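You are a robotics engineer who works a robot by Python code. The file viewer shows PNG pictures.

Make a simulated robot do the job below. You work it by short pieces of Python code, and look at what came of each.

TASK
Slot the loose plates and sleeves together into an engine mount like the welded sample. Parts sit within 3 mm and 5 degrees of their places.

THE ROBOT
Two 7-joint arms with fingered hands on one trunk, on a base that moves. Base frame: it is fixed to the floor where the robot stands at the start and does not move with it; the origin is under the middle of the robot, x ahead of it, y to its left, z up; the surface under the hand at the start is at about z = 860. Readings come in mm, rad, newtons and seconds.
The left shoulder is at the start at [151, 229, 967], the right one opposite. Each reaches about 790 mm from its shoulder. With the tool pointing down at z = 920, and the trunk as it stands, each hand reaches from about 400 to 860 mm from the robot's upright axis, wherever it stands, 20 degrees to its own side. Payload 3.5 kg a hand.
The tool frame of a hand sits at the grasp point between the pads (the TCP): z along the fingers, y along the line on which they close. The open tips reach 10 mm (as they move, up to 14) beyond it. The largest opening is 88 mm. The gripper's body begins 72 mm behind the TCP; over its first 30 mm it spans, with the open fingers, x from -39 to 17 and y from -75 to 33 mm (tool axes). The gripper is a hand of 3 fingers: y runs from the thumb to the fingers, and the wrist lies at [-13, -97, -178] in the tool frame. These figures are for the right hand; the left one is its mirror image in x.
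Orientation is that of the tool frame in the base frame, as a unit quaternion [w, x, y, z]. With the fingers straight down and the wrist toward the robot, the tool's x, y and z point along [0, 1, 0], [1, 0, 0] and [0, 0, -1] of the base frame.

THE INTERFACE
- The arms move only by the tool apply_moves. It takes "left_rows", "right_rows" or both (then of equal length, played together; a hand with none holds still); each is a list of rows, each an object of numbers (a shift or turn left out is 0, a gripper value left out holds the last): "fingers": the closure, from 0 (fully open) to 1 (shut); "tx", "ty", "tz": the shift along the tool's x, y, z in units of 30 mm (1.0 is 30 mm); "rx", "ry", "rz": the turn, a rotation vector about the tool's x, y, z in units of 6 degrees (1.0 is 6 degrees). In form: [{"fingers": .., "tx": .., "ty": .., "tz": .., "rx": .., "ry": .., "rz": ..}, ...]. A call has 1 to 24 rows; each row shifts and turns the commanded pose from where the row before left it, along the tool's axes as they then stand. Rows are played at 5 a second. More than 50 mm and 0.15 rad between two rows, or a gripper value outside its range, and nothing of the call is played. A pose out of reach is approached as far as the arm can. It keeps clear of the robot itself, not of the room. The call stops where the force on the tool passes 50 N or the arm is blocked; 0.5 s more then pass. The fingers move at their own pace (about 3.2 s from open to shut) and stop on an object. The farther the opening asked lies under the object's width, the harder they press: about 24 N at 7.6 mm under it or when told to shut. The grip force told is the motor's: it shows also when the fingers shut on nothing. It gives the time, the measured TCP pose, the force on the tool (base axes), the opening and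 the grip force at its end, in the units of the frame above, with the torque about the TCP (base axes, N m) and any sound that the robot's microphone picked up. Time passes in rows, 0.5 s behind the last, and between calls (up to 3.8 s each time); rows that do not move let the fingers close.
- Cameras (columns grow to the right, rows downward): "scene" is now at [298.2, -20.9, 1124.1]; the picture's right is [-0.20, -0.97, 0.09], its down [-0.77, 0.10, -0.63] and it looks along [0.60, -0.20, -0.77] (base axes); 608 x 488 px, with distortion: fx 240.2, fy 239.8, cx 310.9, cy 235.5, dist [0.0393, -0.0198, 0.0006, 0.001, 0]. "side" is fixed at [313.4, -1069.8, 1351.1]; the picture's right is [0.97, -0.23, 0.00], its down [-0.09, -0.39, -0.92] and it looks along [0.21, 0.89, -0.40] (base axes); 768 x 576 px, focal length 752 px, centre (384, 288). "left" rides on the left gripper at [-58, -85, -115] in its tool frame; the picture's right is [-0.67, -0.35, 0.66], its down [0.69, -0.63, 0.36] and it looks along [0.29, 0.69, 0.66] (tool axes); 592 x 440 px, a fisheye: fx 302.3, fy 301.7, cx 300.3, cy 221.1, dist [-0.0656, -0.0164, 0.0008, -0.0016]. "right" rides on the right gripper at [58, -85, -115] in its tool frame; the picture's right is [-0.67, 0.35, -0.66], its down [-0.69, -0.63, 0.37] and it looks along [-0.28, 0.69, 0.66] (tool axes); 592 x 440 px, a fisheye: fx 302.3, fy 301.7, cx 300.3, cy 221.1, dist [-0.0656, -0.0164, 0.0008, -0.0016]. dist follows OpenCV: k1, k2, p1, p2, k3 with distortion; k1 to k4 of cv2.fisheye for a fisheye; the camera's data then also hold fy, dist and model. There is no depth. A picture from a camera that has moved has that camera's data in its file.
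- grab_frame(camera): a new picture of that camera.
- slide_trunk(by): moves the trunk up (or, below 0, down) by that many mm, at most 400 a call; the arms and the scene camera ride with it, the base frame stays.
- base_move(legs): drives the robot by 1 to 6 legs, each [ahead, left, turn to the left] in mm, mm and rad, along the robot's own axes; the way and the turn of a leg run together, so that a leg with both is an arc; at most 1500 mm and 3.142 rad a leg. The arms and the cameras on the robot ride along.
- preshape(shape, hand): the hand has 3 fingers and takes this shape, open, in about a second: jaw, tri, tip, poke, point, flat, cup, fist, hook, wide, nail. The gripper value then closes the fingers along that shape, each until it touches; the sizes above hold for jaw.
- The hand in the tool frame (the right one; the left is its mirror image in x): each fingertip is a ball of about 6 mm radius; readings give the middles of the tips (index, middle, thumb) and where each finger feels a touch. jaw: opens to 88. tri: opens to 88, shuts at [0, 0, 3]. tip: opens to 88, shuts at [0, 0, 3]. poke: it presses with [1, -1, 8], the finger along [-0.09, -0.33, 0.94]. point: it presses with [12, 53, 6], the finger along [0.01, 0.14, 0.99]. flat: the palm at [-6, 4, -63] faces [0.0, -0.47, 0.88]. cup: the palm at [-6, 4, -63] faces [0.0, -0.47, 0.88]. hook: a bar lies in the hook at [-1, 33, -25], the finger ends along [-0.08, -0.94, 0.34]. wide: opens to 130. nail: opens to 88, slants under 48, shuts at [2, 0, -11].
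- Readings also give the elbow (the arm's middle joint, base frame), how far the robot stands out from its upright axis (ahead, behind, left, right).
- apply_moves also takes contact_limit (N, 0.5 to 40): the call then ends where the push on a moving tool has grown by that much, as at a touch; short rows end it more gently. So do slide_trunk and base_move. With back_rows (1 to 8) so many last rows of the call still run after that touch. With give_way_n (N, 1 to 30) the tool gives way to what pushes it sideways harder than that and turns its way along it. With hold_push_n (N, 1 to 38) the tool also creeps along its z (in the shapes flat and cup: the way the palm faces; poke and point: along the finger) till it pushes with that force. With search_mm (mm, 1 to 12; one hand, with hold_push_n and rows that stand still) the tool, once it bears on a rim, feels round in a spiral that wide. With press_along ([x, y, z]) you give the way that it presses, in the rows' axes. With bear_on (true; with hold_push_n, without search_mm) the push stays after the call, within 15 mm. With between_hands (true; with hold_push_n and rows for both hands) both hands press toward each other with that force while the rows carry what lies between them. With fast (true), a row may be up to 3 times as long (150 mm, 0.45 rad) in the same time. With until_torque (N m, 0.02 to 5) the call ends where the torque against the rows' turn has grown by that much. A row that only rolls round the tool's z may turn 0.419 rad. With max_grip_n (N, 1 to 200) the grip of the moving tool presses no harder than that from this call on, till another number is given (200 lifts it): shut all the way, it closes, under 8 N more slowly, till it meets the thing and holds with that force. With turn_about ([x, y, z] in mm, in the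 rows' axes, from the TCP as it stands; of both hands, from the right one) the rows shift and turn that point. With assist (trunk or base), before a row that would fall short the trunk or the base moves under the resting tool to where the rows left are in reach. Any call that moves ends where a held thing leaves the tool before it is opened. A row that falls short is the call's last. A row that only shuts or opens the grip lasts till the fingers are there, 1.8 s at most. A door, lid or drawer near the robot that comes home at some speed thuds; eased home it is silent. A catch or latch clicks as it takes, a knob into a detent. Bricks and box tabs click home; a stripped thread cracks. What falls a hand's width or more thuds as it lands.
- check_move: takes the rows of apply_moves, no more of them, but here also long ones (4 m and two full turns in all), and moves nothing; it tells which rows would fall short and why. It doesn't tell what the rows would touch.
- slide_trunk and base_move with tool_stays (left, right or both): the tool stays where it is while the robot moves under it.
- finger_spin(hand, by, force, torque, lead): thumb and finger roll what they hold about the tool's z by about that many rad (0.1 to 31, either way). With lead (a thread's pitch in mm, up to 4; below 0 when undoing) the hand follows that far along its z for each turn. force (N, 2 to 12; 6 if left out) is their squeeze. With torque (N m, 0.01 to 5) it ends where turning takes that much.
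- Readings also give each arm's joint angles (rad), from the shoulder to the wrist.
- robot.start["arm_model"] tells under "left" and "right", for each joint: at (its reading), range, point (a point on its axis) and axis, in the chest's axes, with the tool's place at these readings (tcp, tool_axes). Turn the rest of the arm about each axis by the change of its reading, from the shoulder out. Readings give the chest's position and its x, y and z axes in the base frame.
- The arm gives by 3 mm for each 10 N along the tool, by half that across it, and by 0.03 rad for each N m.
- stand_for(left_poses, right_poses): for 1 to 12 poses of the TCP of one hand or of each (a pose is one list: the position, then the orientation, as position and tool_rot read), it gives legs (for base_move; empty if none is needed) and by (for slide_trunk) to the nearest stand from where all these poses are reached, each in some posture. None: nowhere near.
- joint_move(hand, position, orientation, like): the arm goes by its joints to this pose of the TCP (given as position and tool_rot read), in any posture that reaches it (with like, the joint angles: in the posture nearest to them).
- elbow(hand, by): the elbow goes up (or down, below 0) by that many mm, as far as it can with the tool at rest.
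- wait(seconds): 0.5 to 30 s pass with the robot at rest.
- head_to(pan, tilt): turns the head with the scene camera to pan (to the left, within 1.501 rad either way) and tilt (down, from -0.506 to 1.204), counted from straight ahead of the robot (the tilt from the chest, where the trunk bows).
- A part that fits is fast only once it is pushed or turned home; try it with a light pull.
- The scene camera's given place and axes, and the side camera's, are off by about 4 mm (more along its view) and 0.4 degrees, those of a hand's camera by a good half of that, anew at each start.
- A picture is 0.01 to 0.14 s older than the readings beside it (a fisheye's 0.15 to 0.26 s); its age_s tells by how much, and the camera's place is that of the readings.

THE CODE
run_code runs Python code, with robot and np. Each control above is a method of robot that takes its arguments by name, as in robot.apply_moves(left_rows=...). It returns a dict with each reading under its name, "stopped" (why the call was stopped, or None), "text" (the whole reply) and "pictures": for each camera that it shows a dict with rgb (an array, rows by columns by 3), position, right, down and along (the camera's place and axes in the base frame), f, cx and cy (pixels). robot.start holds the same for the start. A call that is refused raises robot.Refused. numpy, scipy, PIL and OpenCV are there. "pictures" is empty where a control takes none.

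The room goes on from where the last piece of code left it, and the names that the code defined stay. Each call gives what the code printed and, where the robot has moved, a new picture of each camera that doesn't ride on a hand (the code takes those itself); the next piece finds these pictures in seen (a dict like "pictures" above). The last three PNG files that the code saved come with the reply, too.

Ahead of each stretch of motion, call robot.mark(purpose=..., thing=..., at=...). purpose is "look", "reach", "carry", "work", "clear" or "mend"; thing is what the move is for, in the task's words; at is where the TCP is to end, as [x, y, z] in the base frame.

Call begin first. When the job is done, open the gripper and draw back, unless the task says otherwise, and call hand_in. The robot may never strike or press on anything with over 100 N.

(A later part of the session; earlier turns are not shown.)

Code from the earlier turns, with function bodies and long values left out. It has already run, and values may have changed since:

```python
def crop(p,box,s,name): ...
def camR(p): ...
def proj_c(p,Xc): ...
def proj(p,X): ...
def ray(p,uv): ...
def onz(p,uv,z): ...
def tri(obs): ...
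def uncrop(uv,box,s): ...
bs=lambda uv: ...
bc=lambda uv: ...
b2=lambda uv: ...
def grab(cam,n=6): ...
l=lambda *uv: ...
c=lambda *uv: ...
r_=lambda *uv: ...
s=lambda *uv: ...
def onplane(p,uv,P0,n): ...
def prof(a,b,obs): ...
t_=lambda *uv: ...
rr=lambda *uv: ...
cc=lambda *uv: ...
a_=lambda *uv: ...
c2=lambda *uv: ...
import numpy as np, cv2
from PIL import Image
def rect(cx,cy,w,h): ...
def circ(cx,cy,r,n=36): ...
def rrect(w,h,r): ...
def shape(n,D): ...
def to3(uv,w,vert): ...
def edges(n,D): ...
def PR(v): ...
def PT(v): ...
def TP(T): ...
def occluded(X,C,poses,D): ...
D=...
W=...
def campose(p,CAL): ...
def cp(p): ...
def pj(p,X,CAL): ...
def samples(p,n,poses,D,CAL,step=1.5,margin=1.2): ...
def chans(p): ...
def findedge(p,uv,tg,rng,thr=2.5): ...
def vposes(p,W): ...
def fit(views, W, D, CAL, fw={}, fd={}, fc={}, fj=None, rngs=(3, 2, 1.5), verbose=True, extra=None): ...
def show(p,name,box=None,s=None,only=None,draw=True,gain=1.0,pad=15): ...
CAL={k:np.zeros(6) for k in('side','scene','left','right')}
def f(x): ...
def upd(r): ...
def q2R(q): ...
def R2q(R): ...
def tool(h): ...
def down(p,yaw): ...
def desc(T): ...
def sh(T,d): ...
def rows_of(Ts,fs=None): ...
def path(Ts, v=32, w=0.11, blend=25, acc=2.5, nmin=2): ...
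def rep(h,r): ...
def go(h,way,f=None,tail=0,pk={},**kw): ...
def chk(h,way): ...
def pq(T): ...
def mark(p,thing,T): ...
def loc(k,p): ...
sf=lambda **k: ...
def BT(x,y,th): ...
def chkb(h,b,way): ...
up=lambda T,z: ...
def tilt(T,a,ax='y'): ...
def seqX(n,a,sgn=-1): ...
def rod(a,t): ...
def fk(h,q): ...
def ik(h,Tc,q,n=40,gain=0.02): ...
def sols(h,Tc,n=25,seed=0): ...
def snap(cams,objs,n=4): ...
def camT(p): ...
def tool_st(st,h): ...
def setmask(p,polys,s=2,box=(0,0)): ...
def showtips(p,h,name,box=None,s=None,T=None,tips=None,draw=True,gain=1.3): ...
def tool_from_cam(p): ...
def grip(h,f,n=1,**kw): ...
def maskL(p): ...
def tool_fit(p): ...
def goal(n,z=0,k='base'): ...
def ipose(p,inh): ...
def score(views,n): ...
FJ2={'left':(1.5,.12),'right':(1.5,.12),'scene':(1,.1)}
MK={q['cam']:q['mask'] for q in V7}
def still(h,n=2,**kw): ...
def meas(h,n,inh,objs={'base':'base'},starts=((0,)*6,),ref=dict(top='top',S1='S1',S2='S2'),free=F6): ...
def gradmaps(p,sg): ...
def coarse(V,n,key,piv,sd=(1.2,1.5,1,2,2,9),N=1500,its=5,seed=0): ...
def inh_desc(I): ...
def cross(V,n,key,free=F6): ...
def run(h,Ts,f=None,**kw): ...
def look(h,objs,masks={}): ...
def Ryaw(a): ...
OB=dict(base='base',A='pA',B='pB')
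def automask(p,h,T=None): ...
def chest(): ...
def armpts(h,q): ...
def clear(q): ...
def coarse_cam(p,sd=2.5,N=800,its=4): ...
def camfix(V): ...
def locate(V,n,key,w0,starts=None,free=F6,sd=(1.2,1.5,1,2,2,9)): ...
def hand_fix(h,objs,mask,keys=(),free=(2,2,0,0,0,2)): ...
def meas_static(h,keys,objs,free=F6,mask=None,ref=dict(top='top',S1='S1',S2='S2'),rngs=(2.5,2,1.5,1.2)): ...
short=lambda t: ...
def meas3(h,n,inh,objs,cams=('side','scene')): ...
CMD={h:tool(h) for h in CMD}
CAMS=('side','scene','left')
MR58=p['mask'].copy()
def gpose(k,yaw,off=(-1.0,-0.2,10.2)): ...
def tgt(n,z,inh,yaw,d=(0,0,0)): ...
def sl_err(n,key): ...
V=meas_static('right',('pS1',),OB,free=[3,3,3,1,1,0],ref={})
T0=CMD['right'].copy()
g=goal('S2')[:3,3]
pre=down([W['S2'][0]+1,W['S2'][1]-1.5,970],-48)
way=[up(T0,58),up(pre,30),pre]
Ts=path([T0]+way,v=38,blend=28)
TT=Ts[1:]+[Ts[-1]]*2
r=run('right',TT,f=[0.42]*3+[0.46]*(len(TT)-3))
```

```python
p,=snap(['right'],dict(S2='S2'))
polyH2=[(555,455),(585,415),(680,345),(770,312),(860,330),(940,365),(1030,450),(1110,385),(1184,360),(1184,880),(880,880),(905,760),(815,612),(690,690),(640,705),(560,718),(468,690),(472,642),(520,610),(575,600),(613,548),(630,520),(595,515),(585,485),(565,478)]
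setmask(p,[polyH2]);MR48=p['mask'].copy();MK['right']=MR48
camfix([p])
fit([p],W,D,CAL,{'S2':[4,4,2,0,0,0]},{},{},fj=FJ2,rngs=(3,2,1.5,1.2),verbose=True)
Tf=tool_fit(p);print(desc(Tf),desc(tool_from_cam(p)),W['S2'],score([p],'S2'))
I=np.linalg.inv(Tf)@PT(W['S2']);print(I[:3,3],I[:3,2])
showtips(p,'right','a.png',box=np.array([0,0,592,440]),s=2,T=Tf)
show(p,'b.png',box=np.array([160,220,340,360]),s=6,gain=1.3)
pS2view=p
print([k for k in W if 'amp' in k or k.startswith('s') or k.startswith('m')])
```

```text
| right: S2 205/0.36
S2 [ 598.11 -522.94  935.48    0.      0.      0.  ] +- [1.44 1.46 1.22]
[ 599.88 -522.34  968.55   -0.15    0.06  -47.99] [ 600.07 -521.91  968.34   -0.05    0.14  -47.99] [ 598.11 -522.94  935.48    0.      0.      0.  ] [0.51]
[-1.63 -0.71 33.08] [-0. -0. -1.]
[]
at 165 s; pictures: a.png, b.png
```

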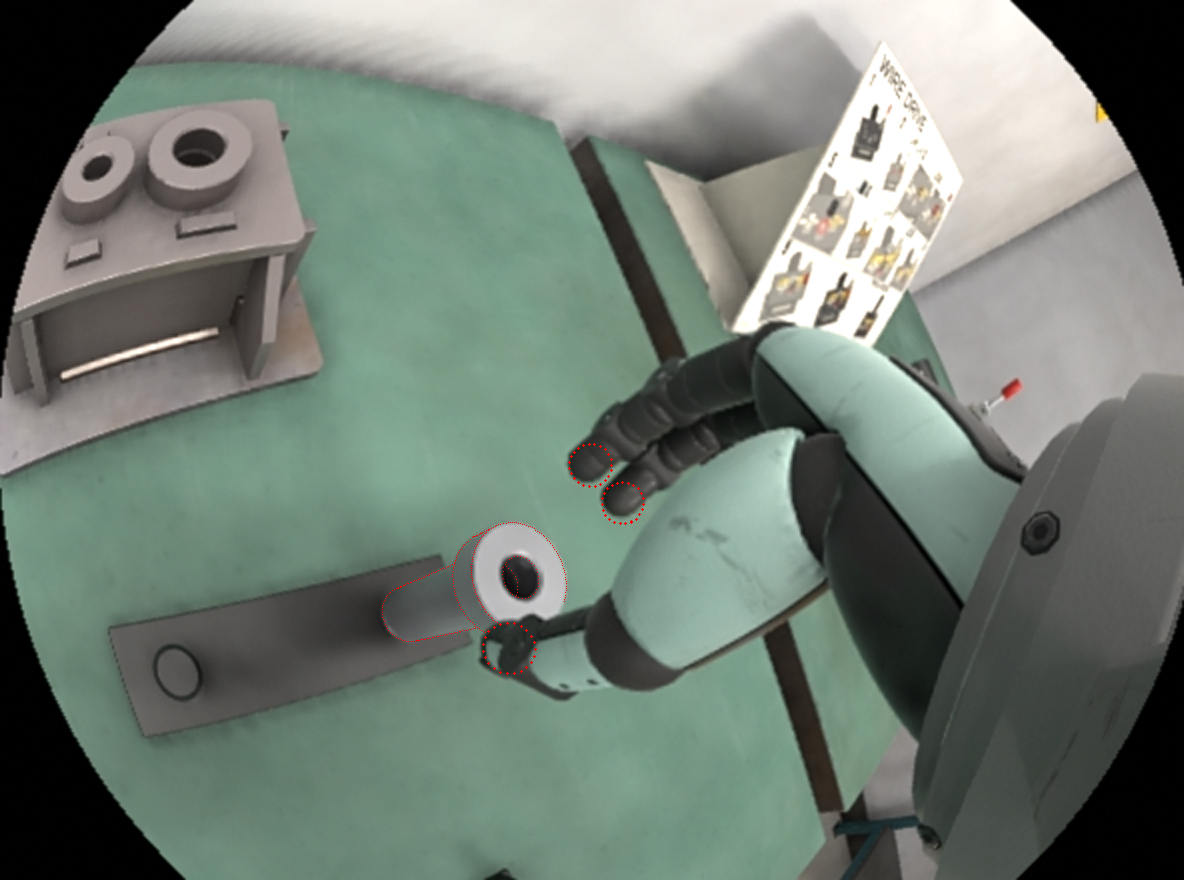

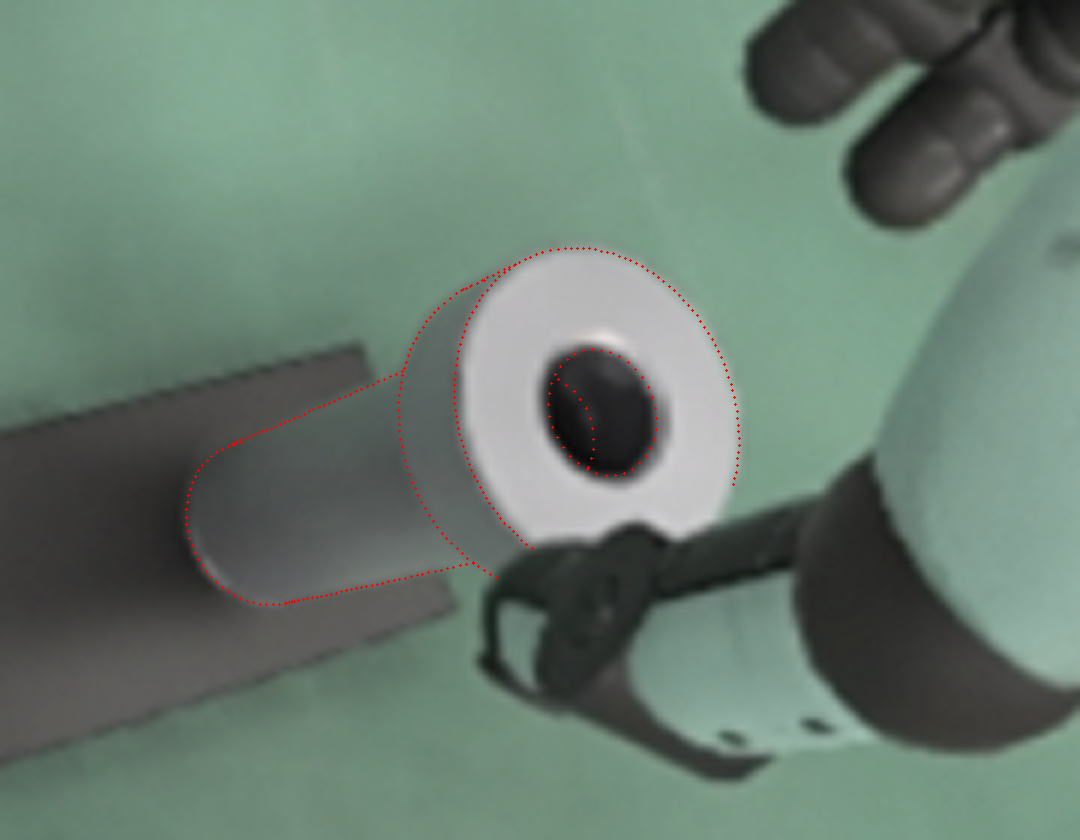

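```python
CMD['right']=Tf.copy()
G=gpose('S2',-48,off=(-1.4,-0.6,11.0));print(desc(G))
mark('reach','small sleeve',G)
Ts=path([CMD['right'],G],v=11)
TT=Ts[1:]+[Ts[-1]]*1
r=run('right',TT,f=[0.52]*len(TT))
```

```text
[ 599.55 -522.44  946.48    0.      0.    -48.  ]
t 166.1 stop None | tool [ 601.2  -525.6   947.5    -0.04   -0.11  -48.06] cmd [ 599.55 -522.44  946.48    0.     -0.    -48.  ] | F [0.0, 0.7, 0.4] M [0.01, -0.01, 0.01] gap 42.2 grip 0.0
[[4.9, 26.6, 2.8], [-8.8, 26.3, 2.8], [-0.1, -27.9, 3.4]] None []
at 166 s; pictures: scene, side
```

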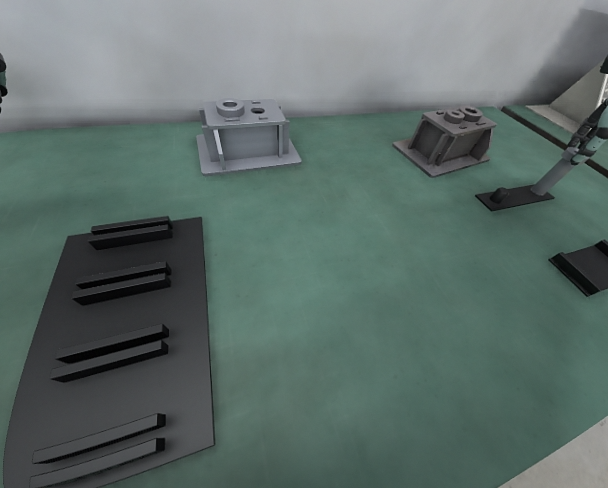

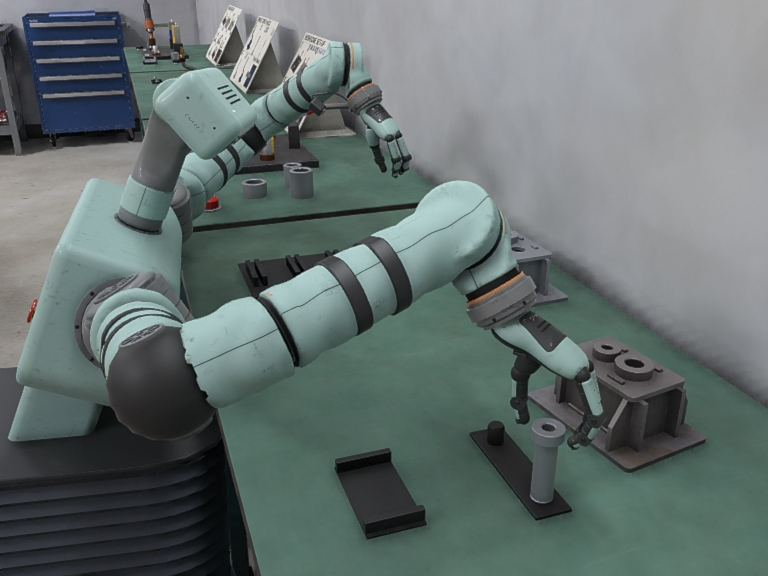

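```python
p=hand_fix('right',dict(S2='S2'),MR48,keys=('S2',),free=(1,1,0.5,0,0,0))
Tf=tool_fit(p);I=np.linalg.inv(Tf)@PT(W['S2']);print(I[:3,3],I[:3,2])
showtips(p,'right','a.png',box=np.array([160,180,360,380]),s=5,T=Tf)
q,=snap(['side'],dict(S2='S2'));show(q,'b.png',box=np.array([490,380,620,520]),s=7,gain=1.4)
```

```text
| right: S2 183/0.29
S2 [ 598.05 -523.42  935.61    0.      0.      0.  ] +- [0.84 0.84 0.48]
tool fit [ 599.77 -522.05  948.38   -0.09   -0.04  -48.04] cam [ 599.63 -523.01  949.43   -0.05    0.02  -48.04] {'S2': array([0.49])}
[-2.18 -0.14 12.78] [-0.  0. -1.]
at 166 s; pictures: a.png, b.png
```

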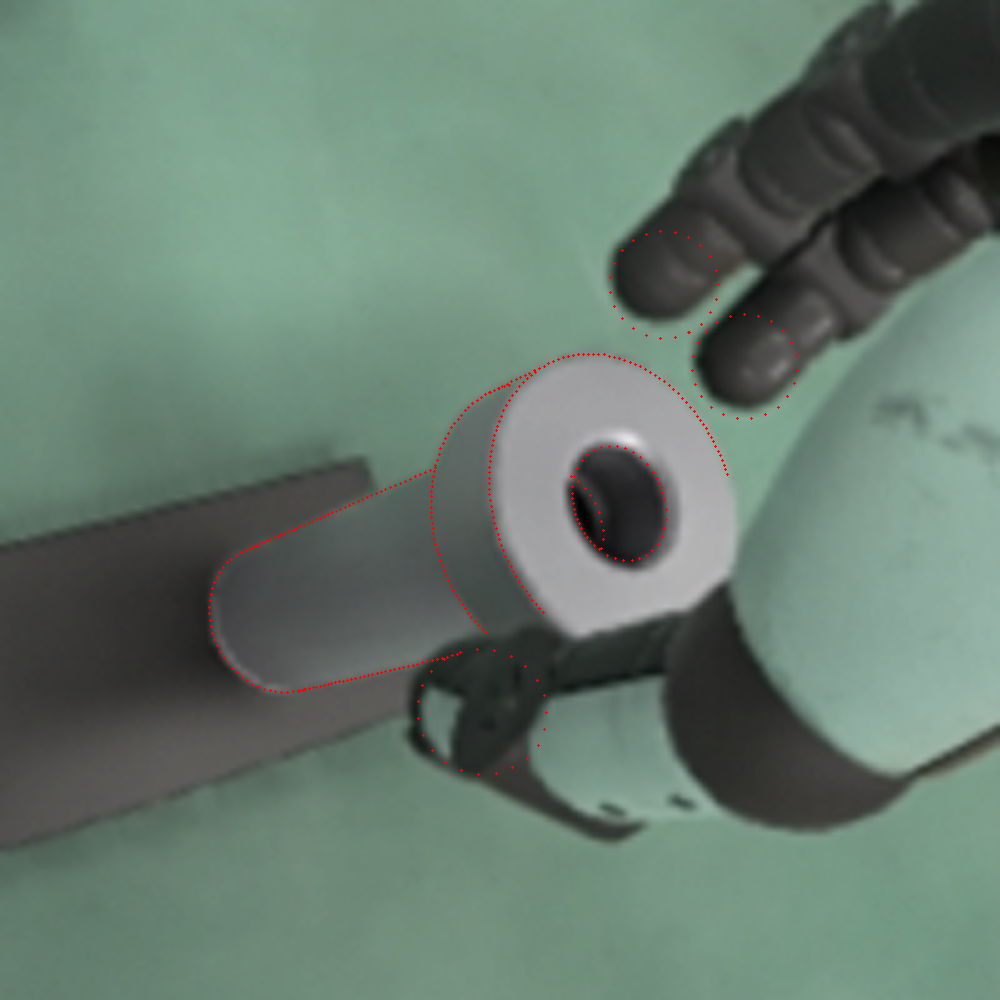

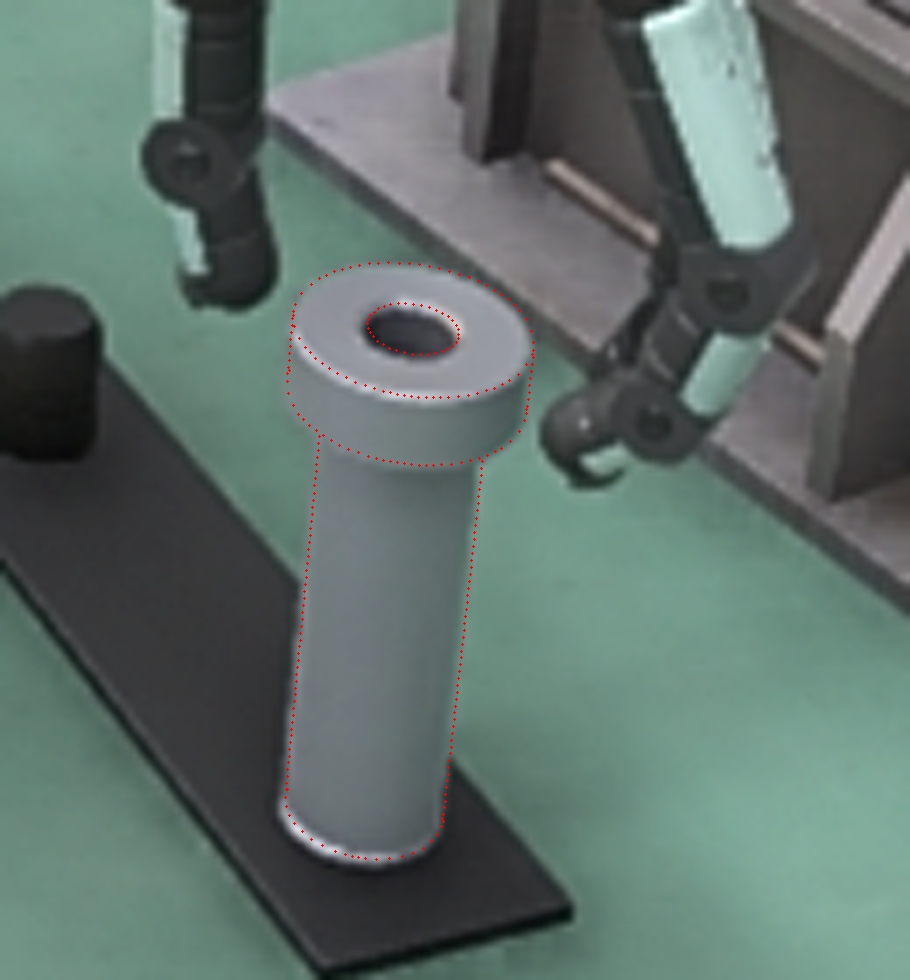

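```python
CMD['right']=Tf.copy()
G=Tf.copy();G[:3,3]+=Tf[:3,:3]@np.array([-0.3,0,1.9])
r=run('right',[G,G],f=[0.52,1.0],max_grip_n=14)
print(r.get('right_touch'))
p,=snap(['right'],dict(S2='S2'))
Image.fromarray(np.clip(p['rgb']*1.3,0,255).astype(np.uint8)).resize((1184,880),Image.BICUBIC).save('a.png')
q,=snap(['side'],dict(S2='S2'));show(q,'b.png',box=np.array([490,380,620,520]),s=7,gain=1.4)
```

```text
t 167.8 stop None | tool [ 600.1  -523.9   946.5    -0.15   -0.07  -48.06] cmd [ 599.55 -522.25  946.48   -0.09   -0.04  -48.04] | F [0.4, 0.9, -0.5] M [-0.01, 0.01, -0.01] gap 24.2 grip 9.3
[[5.3, 17.7, 2.7], [-9.2, 18.2, 3.7], [0.8, -20.2, 3.4]] None []
[[3.7, 14.2, 3.3], [-8.4, 15.2, 3.4], [-0.5, -15.5, 3.1]]
at 168 s; pictures: scene, side, a.png, b.png
```

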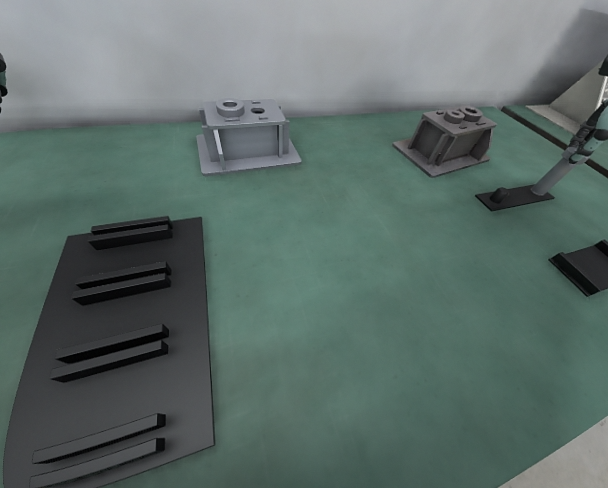

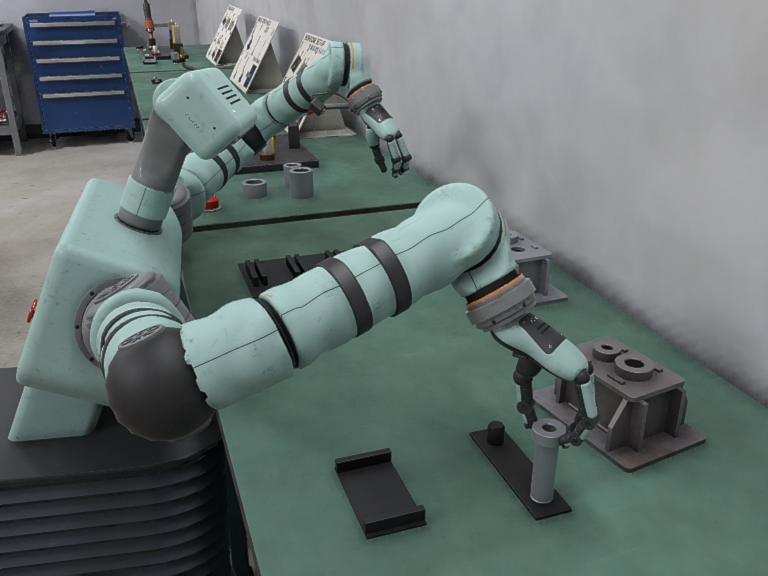

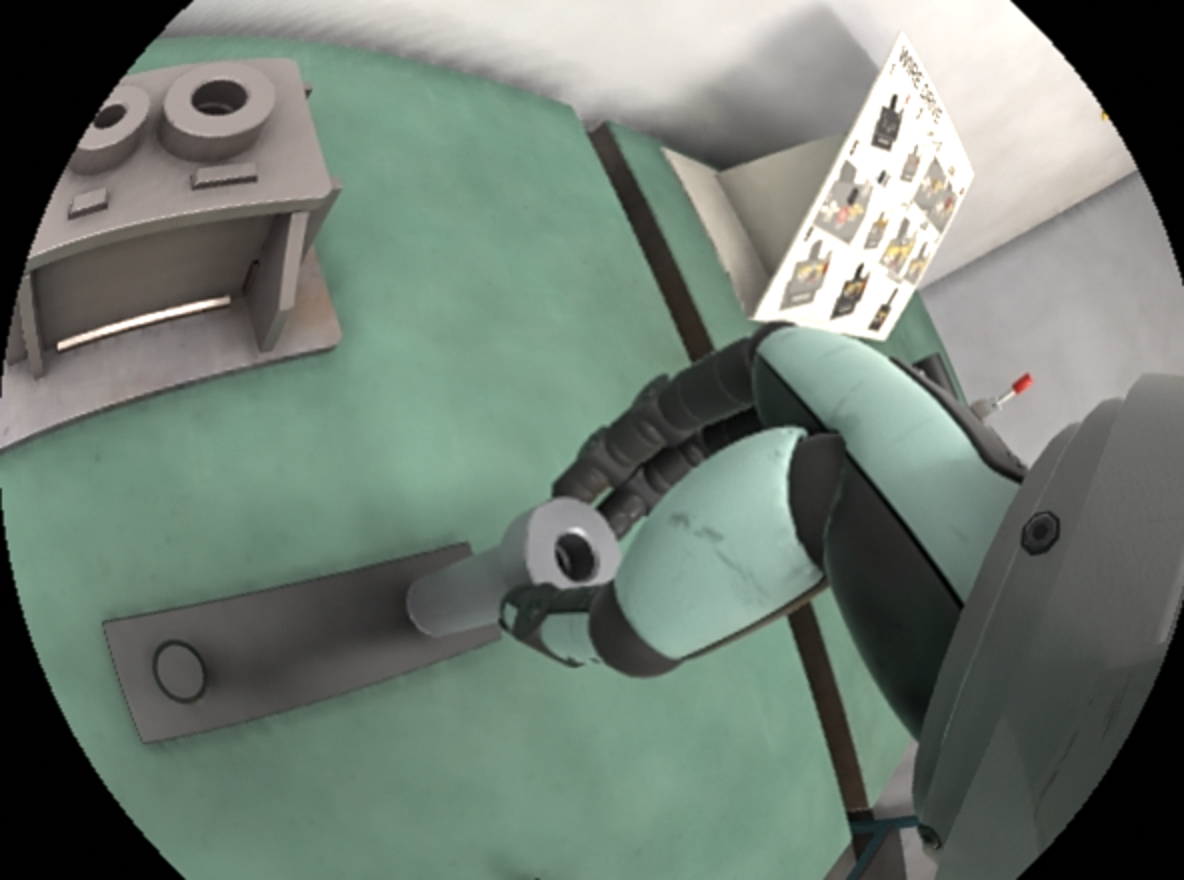

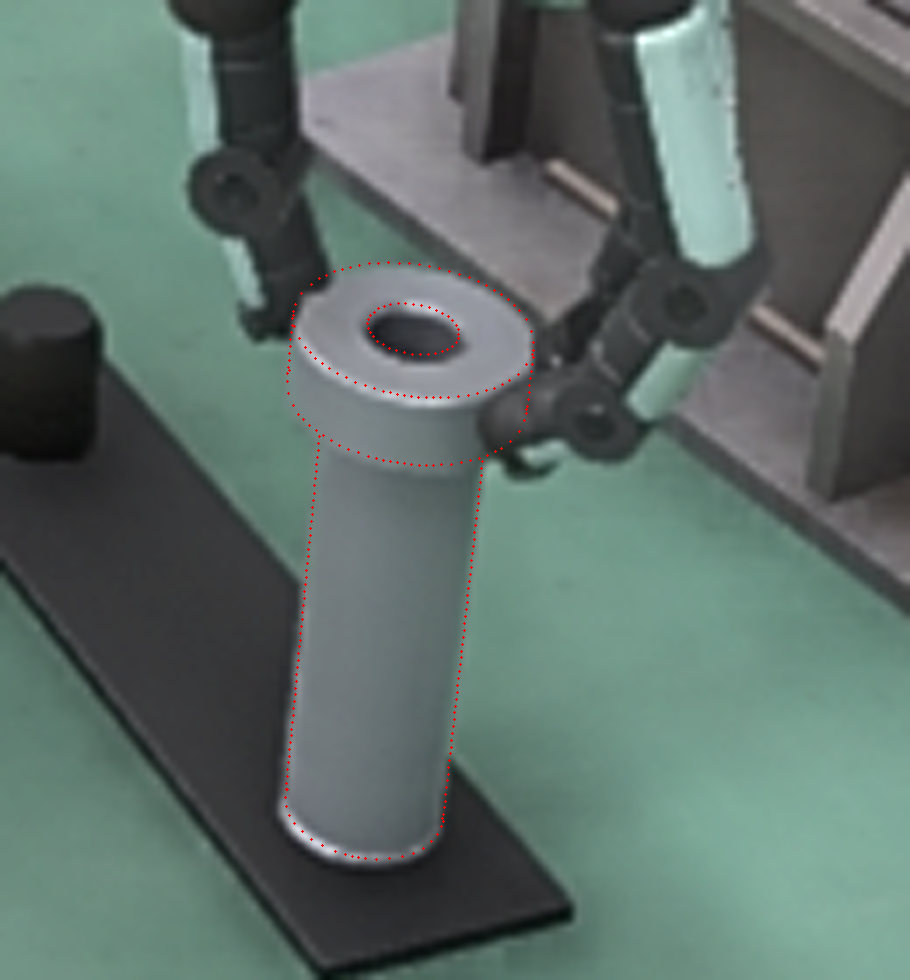

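```python
polyG2=[(545,490),(555,460),(600,410),(680,345),(770,312),(860,330),(940,365),(1030,450),(1110,385),(1184,360),(1184,880),(880,880),(905,760),(815,605),(690,670),(640,690),(560,680),(495,635),(494,595),(520,579),(575,583),(604,578),(620,545),(624,535),(614,515),(596,498),(572,491)]
setmask(p,[polyG2]);MR32=p['mask'].copy();MK['right']=MR32
W['S2h']=W['S2'].copy();p['objs']=dict(S2='S2h');camfix([p])
fit([p],W,D,CAL,{'S2h':[2,2,1,1,1,0]},{},{},fj=FJ2,rngs=(3,2,1.5,1.2),verbose=True)
Tf=tool_fit(p);INH=np.linalg.inv(Tf)@PT(W['S2h']);print(desc(Tf),INH[:3,3],INH[:3,2])
show(p,'a.png',box=np.array([180,210,340,350]),s=6,gain=1.3)
CMD['right']=Tf.copy();T0=Tf.copy()
H=tgt('S2',88,INH,-30,d=(0,0,0));print(desc(H))
way=[up(T0,88),up(H,4),H]
chk('right',way);chk('right',[way[0]]+[sh(t,[6,6,0]) for t in way[1:]])
Ts=path([T0]+way,v=33,blend=35,acc=3)
print(len(Ts))
for t in Ts[:6]+Ts[-4:]:print(desc(t))
```

```text
| right: S2 185/0.22
S2h [ 597.9  -523.83  936.08    0.71    0.19    0.  ] +- [1.22 1.22 0.84 0.18 0.16]
[ 599.24 -521.96  946.04   -0.02    0.02  -48.11] [-2.24  0.5   9.96] [-0.01  0.01 -1.  ]
[ 767.96  -36.3  1029.94   -0.35   -0.64  -30.  ]
every row is in reach
right fingertips at the last pose, as now bent (base frame): [[787.0, -45.0, 1028.0], [780.0, -57.0, 1028.0], [751.0, -30.0, 1028.0]]
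every row is in reach
right fingertips at the last pose, as now bent (base frame): [[793.0, -39.0, 1028.0], [786.0, -51.0, 1028.0], [757.0, -24.0, 1028.0]]
22
[ 599.24 -521.96  946.04   -0.02    0.02  -48.11]
[ 599.24 -521.96  953.57   -0.02    0.02  -48.11]
[ 599.24 -521.96  971.88   -0.02    0.02  -48.11]
[ 599.27 -521.87 1000.95   -0.02    0.02  -48.11]
[ 603.63 -509.33 1028.85   -0.03   -0.    -47.64]
[ 613.93 -479.67 1034.03   -0.04   -0.04  -46.54]
[ 751.74  -82.97 1033.95   -0.31   -0.58  -31.74]
[ 760.93  -56.53 1033.84   -0.34   -0.62  -30.75]
[ 766.58  -40.27 1033.08   -0.35   -0.64  -30.15]
[ 767.96  -36.3  1029.94   -0.35   -0.64  -30.  ]
at 168 s; pictures: scene, side, a.png
```

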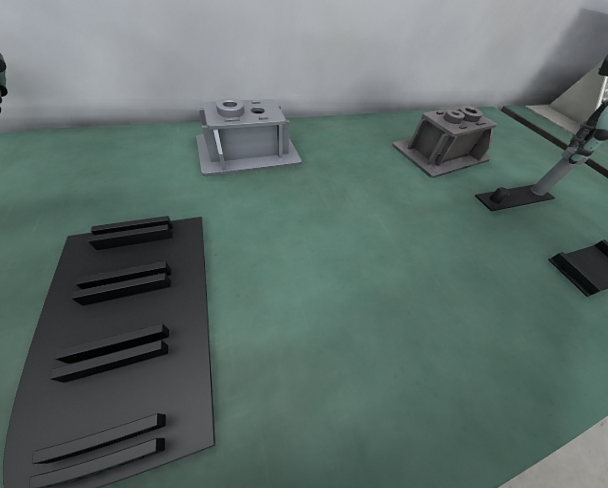

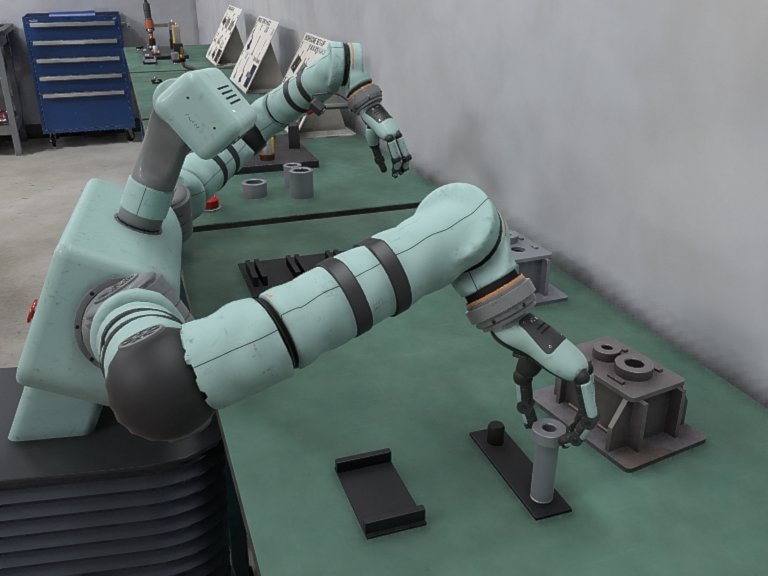

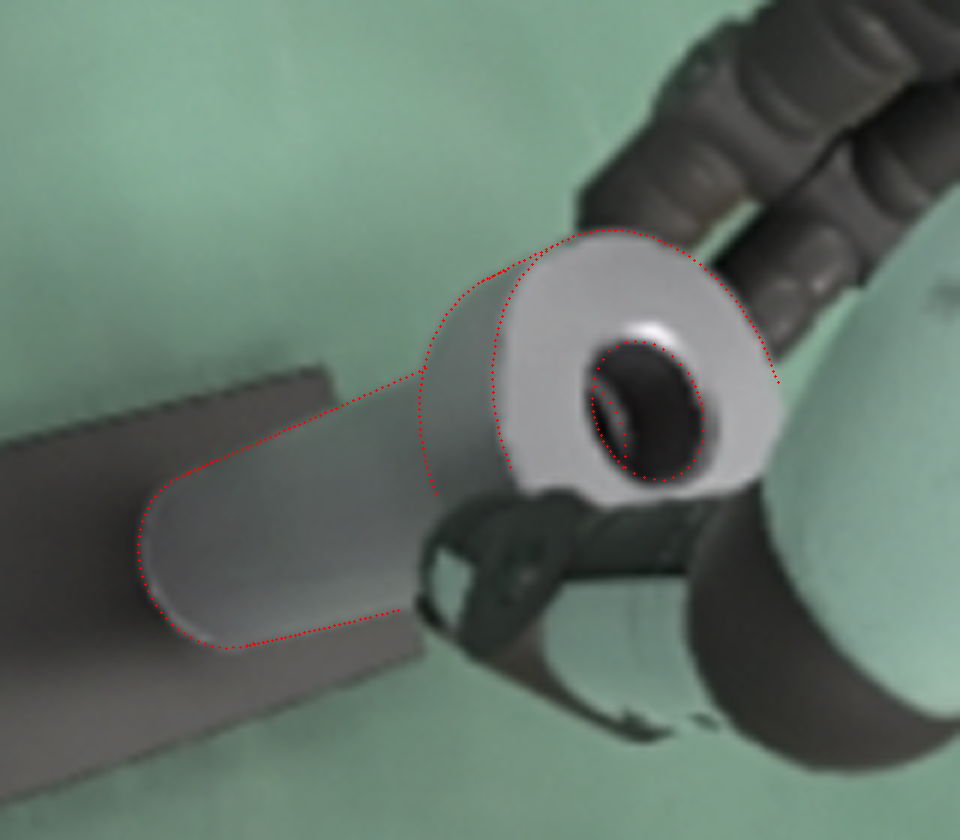

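```python
c=robot.check_move(right_rows=rows_of(Ts));print(c['text'].split('\n')[0])
if 'every row is in reach' in c['text']:
    mark('carry','small sleeve',tgt('S2',0,INH,-34))
    r=run('right',Ts[1:]+[Ts[-1]]*1)
```

```text
every row is in reach
t 173.1 stop None | tool [ 767.4   -41.   1031.2    -0.3    -0.75  -29.74] cmd [ 767.96  -36.3  1029.94   -0.35   -0.64  -30.  ] | F [-0.2, -0.6, -2.4] M [-0.01, -0.06, -0.02] gap 23.9 grip 14.2
[[6.0, 17.0, 3.0], [-9.2, 18.2, 3.7], [0.0, -19.3, 2.3]] None []
at 173 s; pictures: scene, side
```

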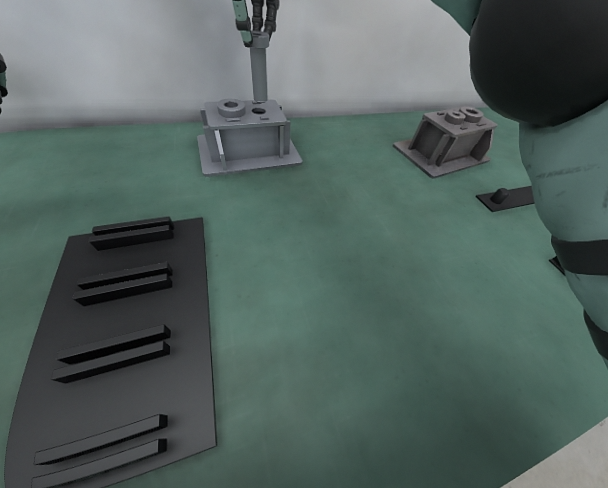

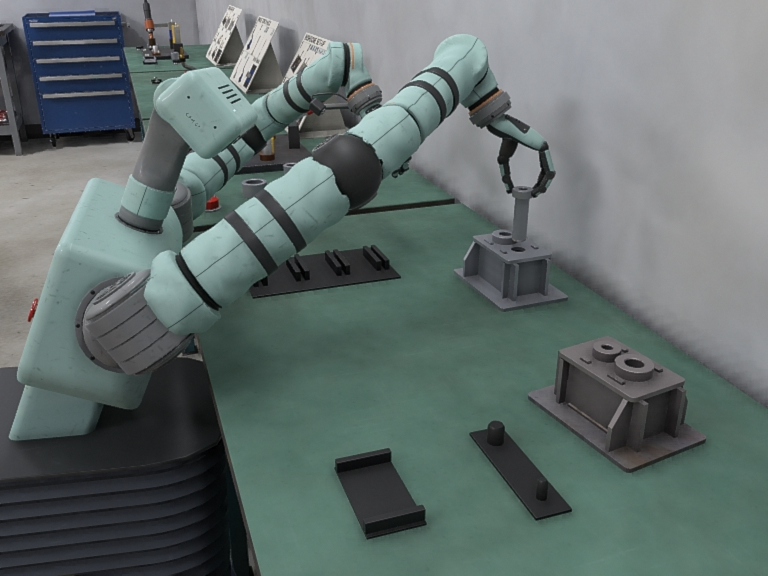

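```python
V,INH2,key=meas3('right','S2',INH,OB,cams=CAMS)
print(sl_err('S2',key),INH2[:3,3],INH2[:3,2])
cross(V,'S2',key,[5,5,5,3,3,0])
show(V[0],'a.png',box=np.array([100,210,340,400]),s=5,gain=1.3)
show(V[3],'b.png',only=['S2','top'],gain=1.3)
show(V[1],'c.png',only=['S2','top'],gain=1.3)
```

```text
S2_49 [ 765.59  -42.87 1020.53    0.27    0.1    18.34] score [0.65 0.83 0.83 0.71] ref [0.94, 0.47, 0.45, 0.65, 0.31, 0.58, 0.6] tool fit [ 765.97  -39.75 1031.59   -0.25   -0.68  -29.77]
INH [  1.09  -2.85 -11.09   0.95   0.37  48.12] | err [-2.34 -3.97 88.53  0.27  0.1  10.05]
collar [-2.34 -3.97 88.53] bottom [-2.52 -3.67 18.8 ] (vs top hole [-2.09 -3.55 18.8 ]) lean [ 0.15 -0.25] [-2.85  1.09 11.09] [-0.01  0.02 -1.  ]
[0] [-2.28 -4.03 88.57  0.34  0.07 10.05]
[1, 2, 3] [-2.25 -3.74 88.33  0.01  0.45 10.05]
at 173 s; pictures: a.png, b.png, c.png
```

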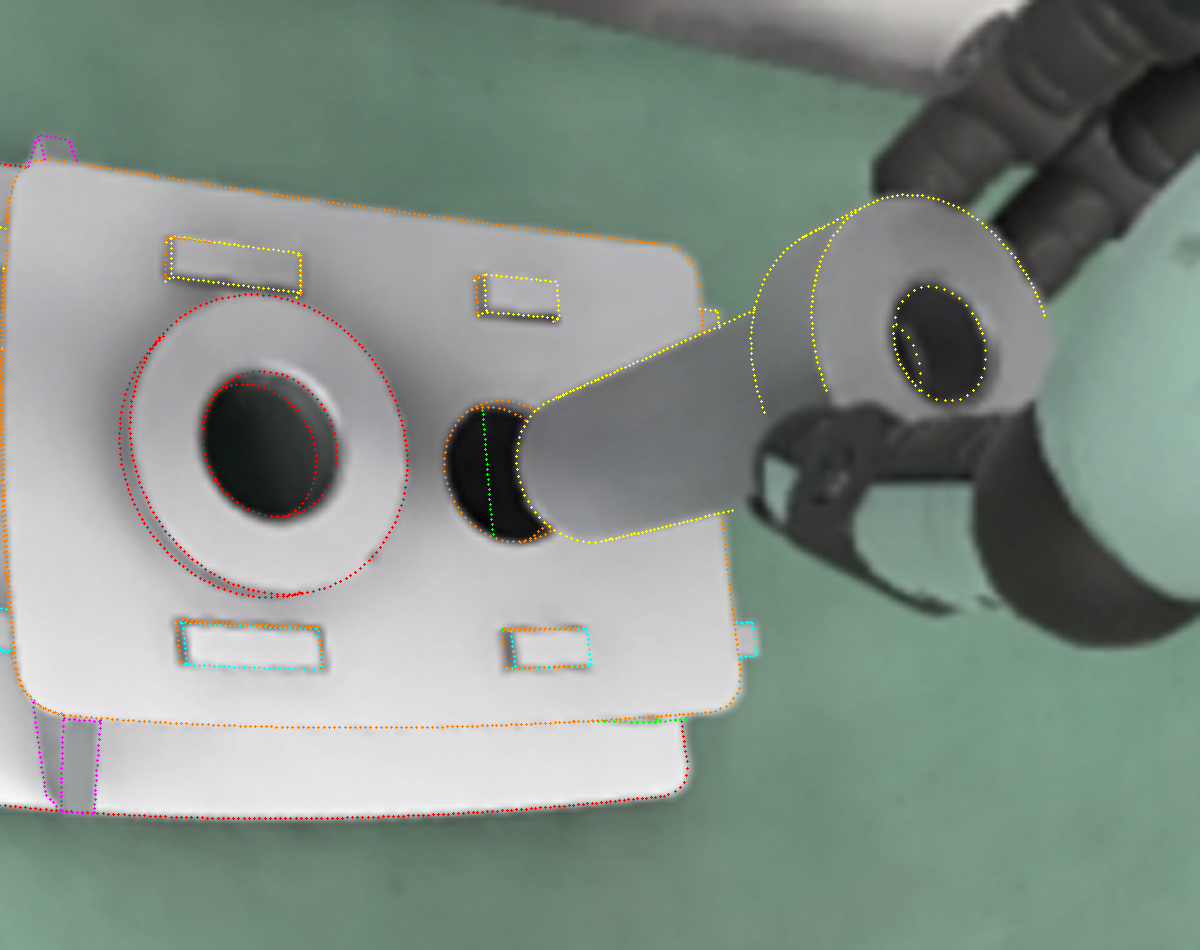

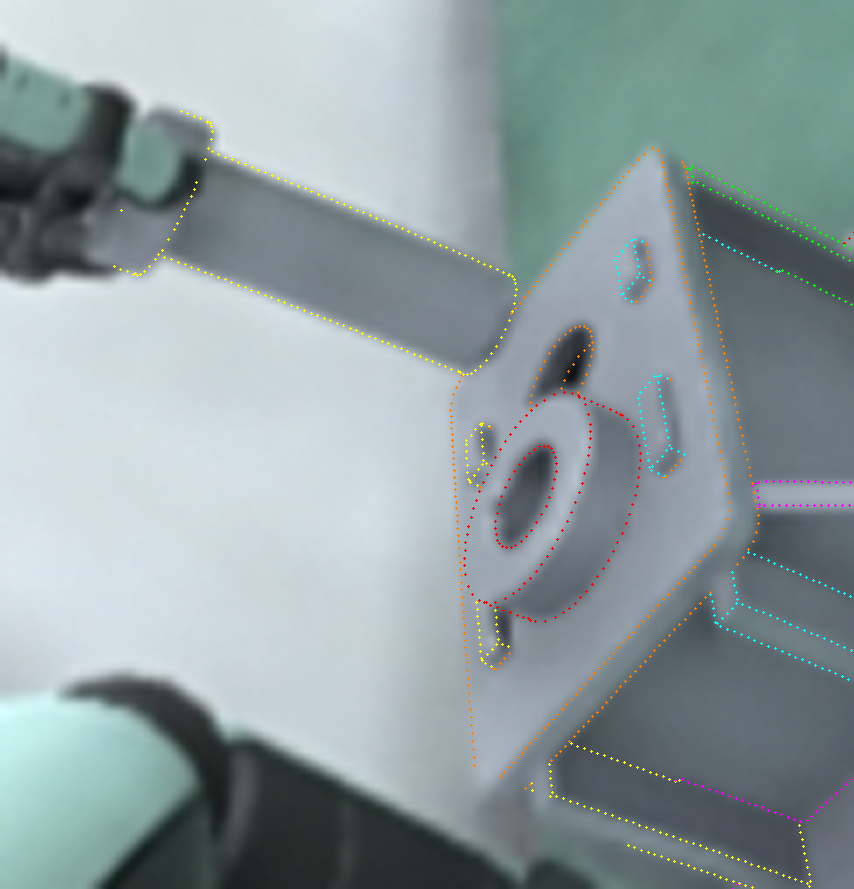

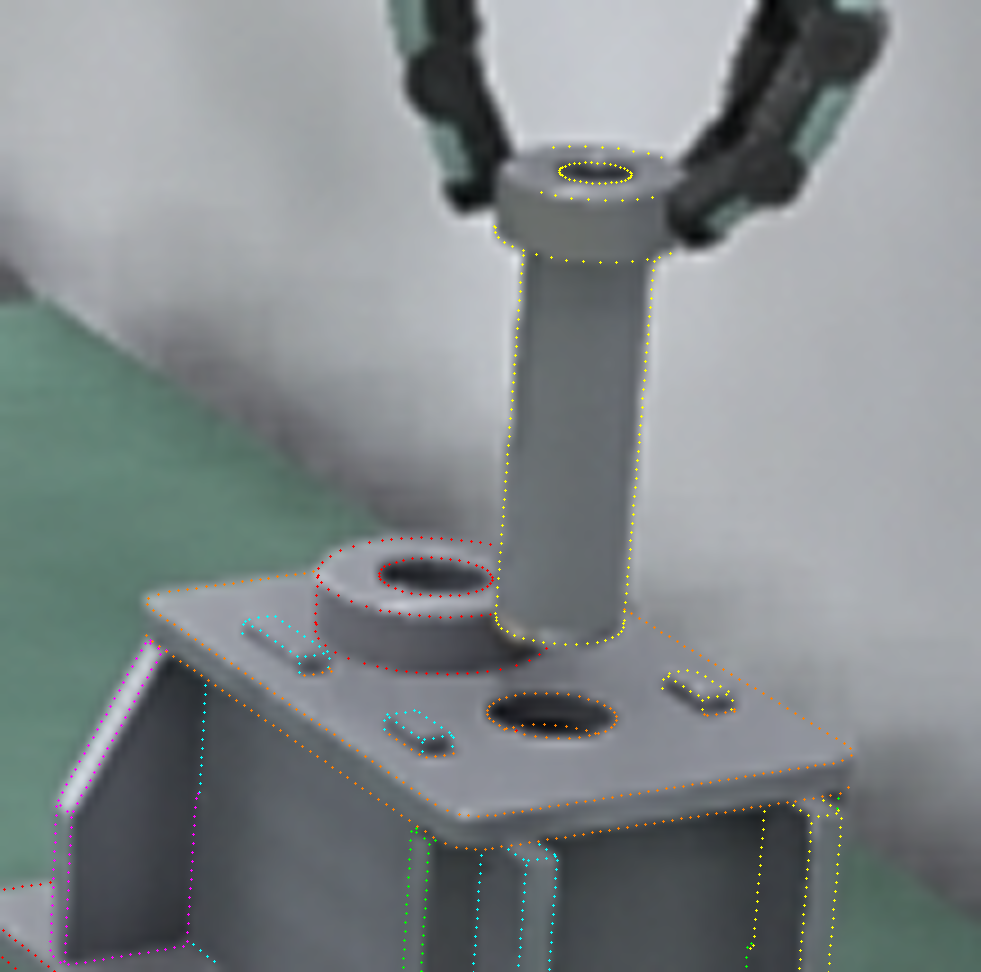

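```python
INH=INH2.copy();CMD['right']=sh(tool_fit(V[0]),[0.6,1.1,-0.5]);T0=CMD['right'].copy()
G=tgt('S2',72.5,INH,-33.5,d=(-0.3,-0.15,0))
Ts=path([T0,G],v=5);print(len(Ts))
r=run('right',Ts[1:]+[Ts[-1]]*2,contact_limit=5)
V,INH2,key=meas3('right','S2',INH,OB,cams=CAMS)
print(sl_err('S2',key),INH2[:3,3],INH2[:3,2])
cross(V,'S2',key,[5,5,5,3,3,0])
show(V[0],'a.png',box=np.array([100,210,340,400]),s=5,gain=1.3)
show(V[3],'b.png',only=['S2','top'],gain=1.3)
```

```text
7
t 174.8 stop None | tool [ 770.1   -38.1  1014.8    -0.43   -0.81  -33.54] cmd [ 767.58  -35.62 1015.55   -0.36   -0.95  -33.5 ] | F [0.0, -1.0, -1.3] M [0.0, 0.0, 0.01] gap 23.4 grip 13.8
[[6.0, 17.0, 3.0], [-9.2, 18.2, 3.7], [0.2, -18.5, 3.2]] [-0.37, 0.5, -1.94] []
S2_50 [ 766.78  -39.31 1005.5    -0.06   -0.74   14.59] score [0.63 0.87 0.91 0.79] ref [0.94, 0.42, 0.38, 0.68, 0.35, 0.54, 0.56] tool fit [ 767.38  -36.26 1016.72   -0.47   -0.81  -33.51]
INH [  1.03  -2.78 -11.26   0.86  -0.55  48.09] | err [-0.65 -0.62 73.5  -0.06 -0.74  6.3 ]
collar [-0.65 -0.62 73.5 ] bottom [ 0.25 -0.59  3.78] (vs top hole [ 0.63 -0.43  3.77]) lean [-0.74 -0.03] [-2.78  1.03 11.26] [-0.02  0.   -1.  ]
[0] [-0.73 -0.55 73.82 -0.17 -0.83  6.3 ]
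[1, 2, 3] [-0.49 -0.41 73.25 -0.16 -0.46  6.3 ]
at 175 s; pictures: scene, side, a.png, b.png
```

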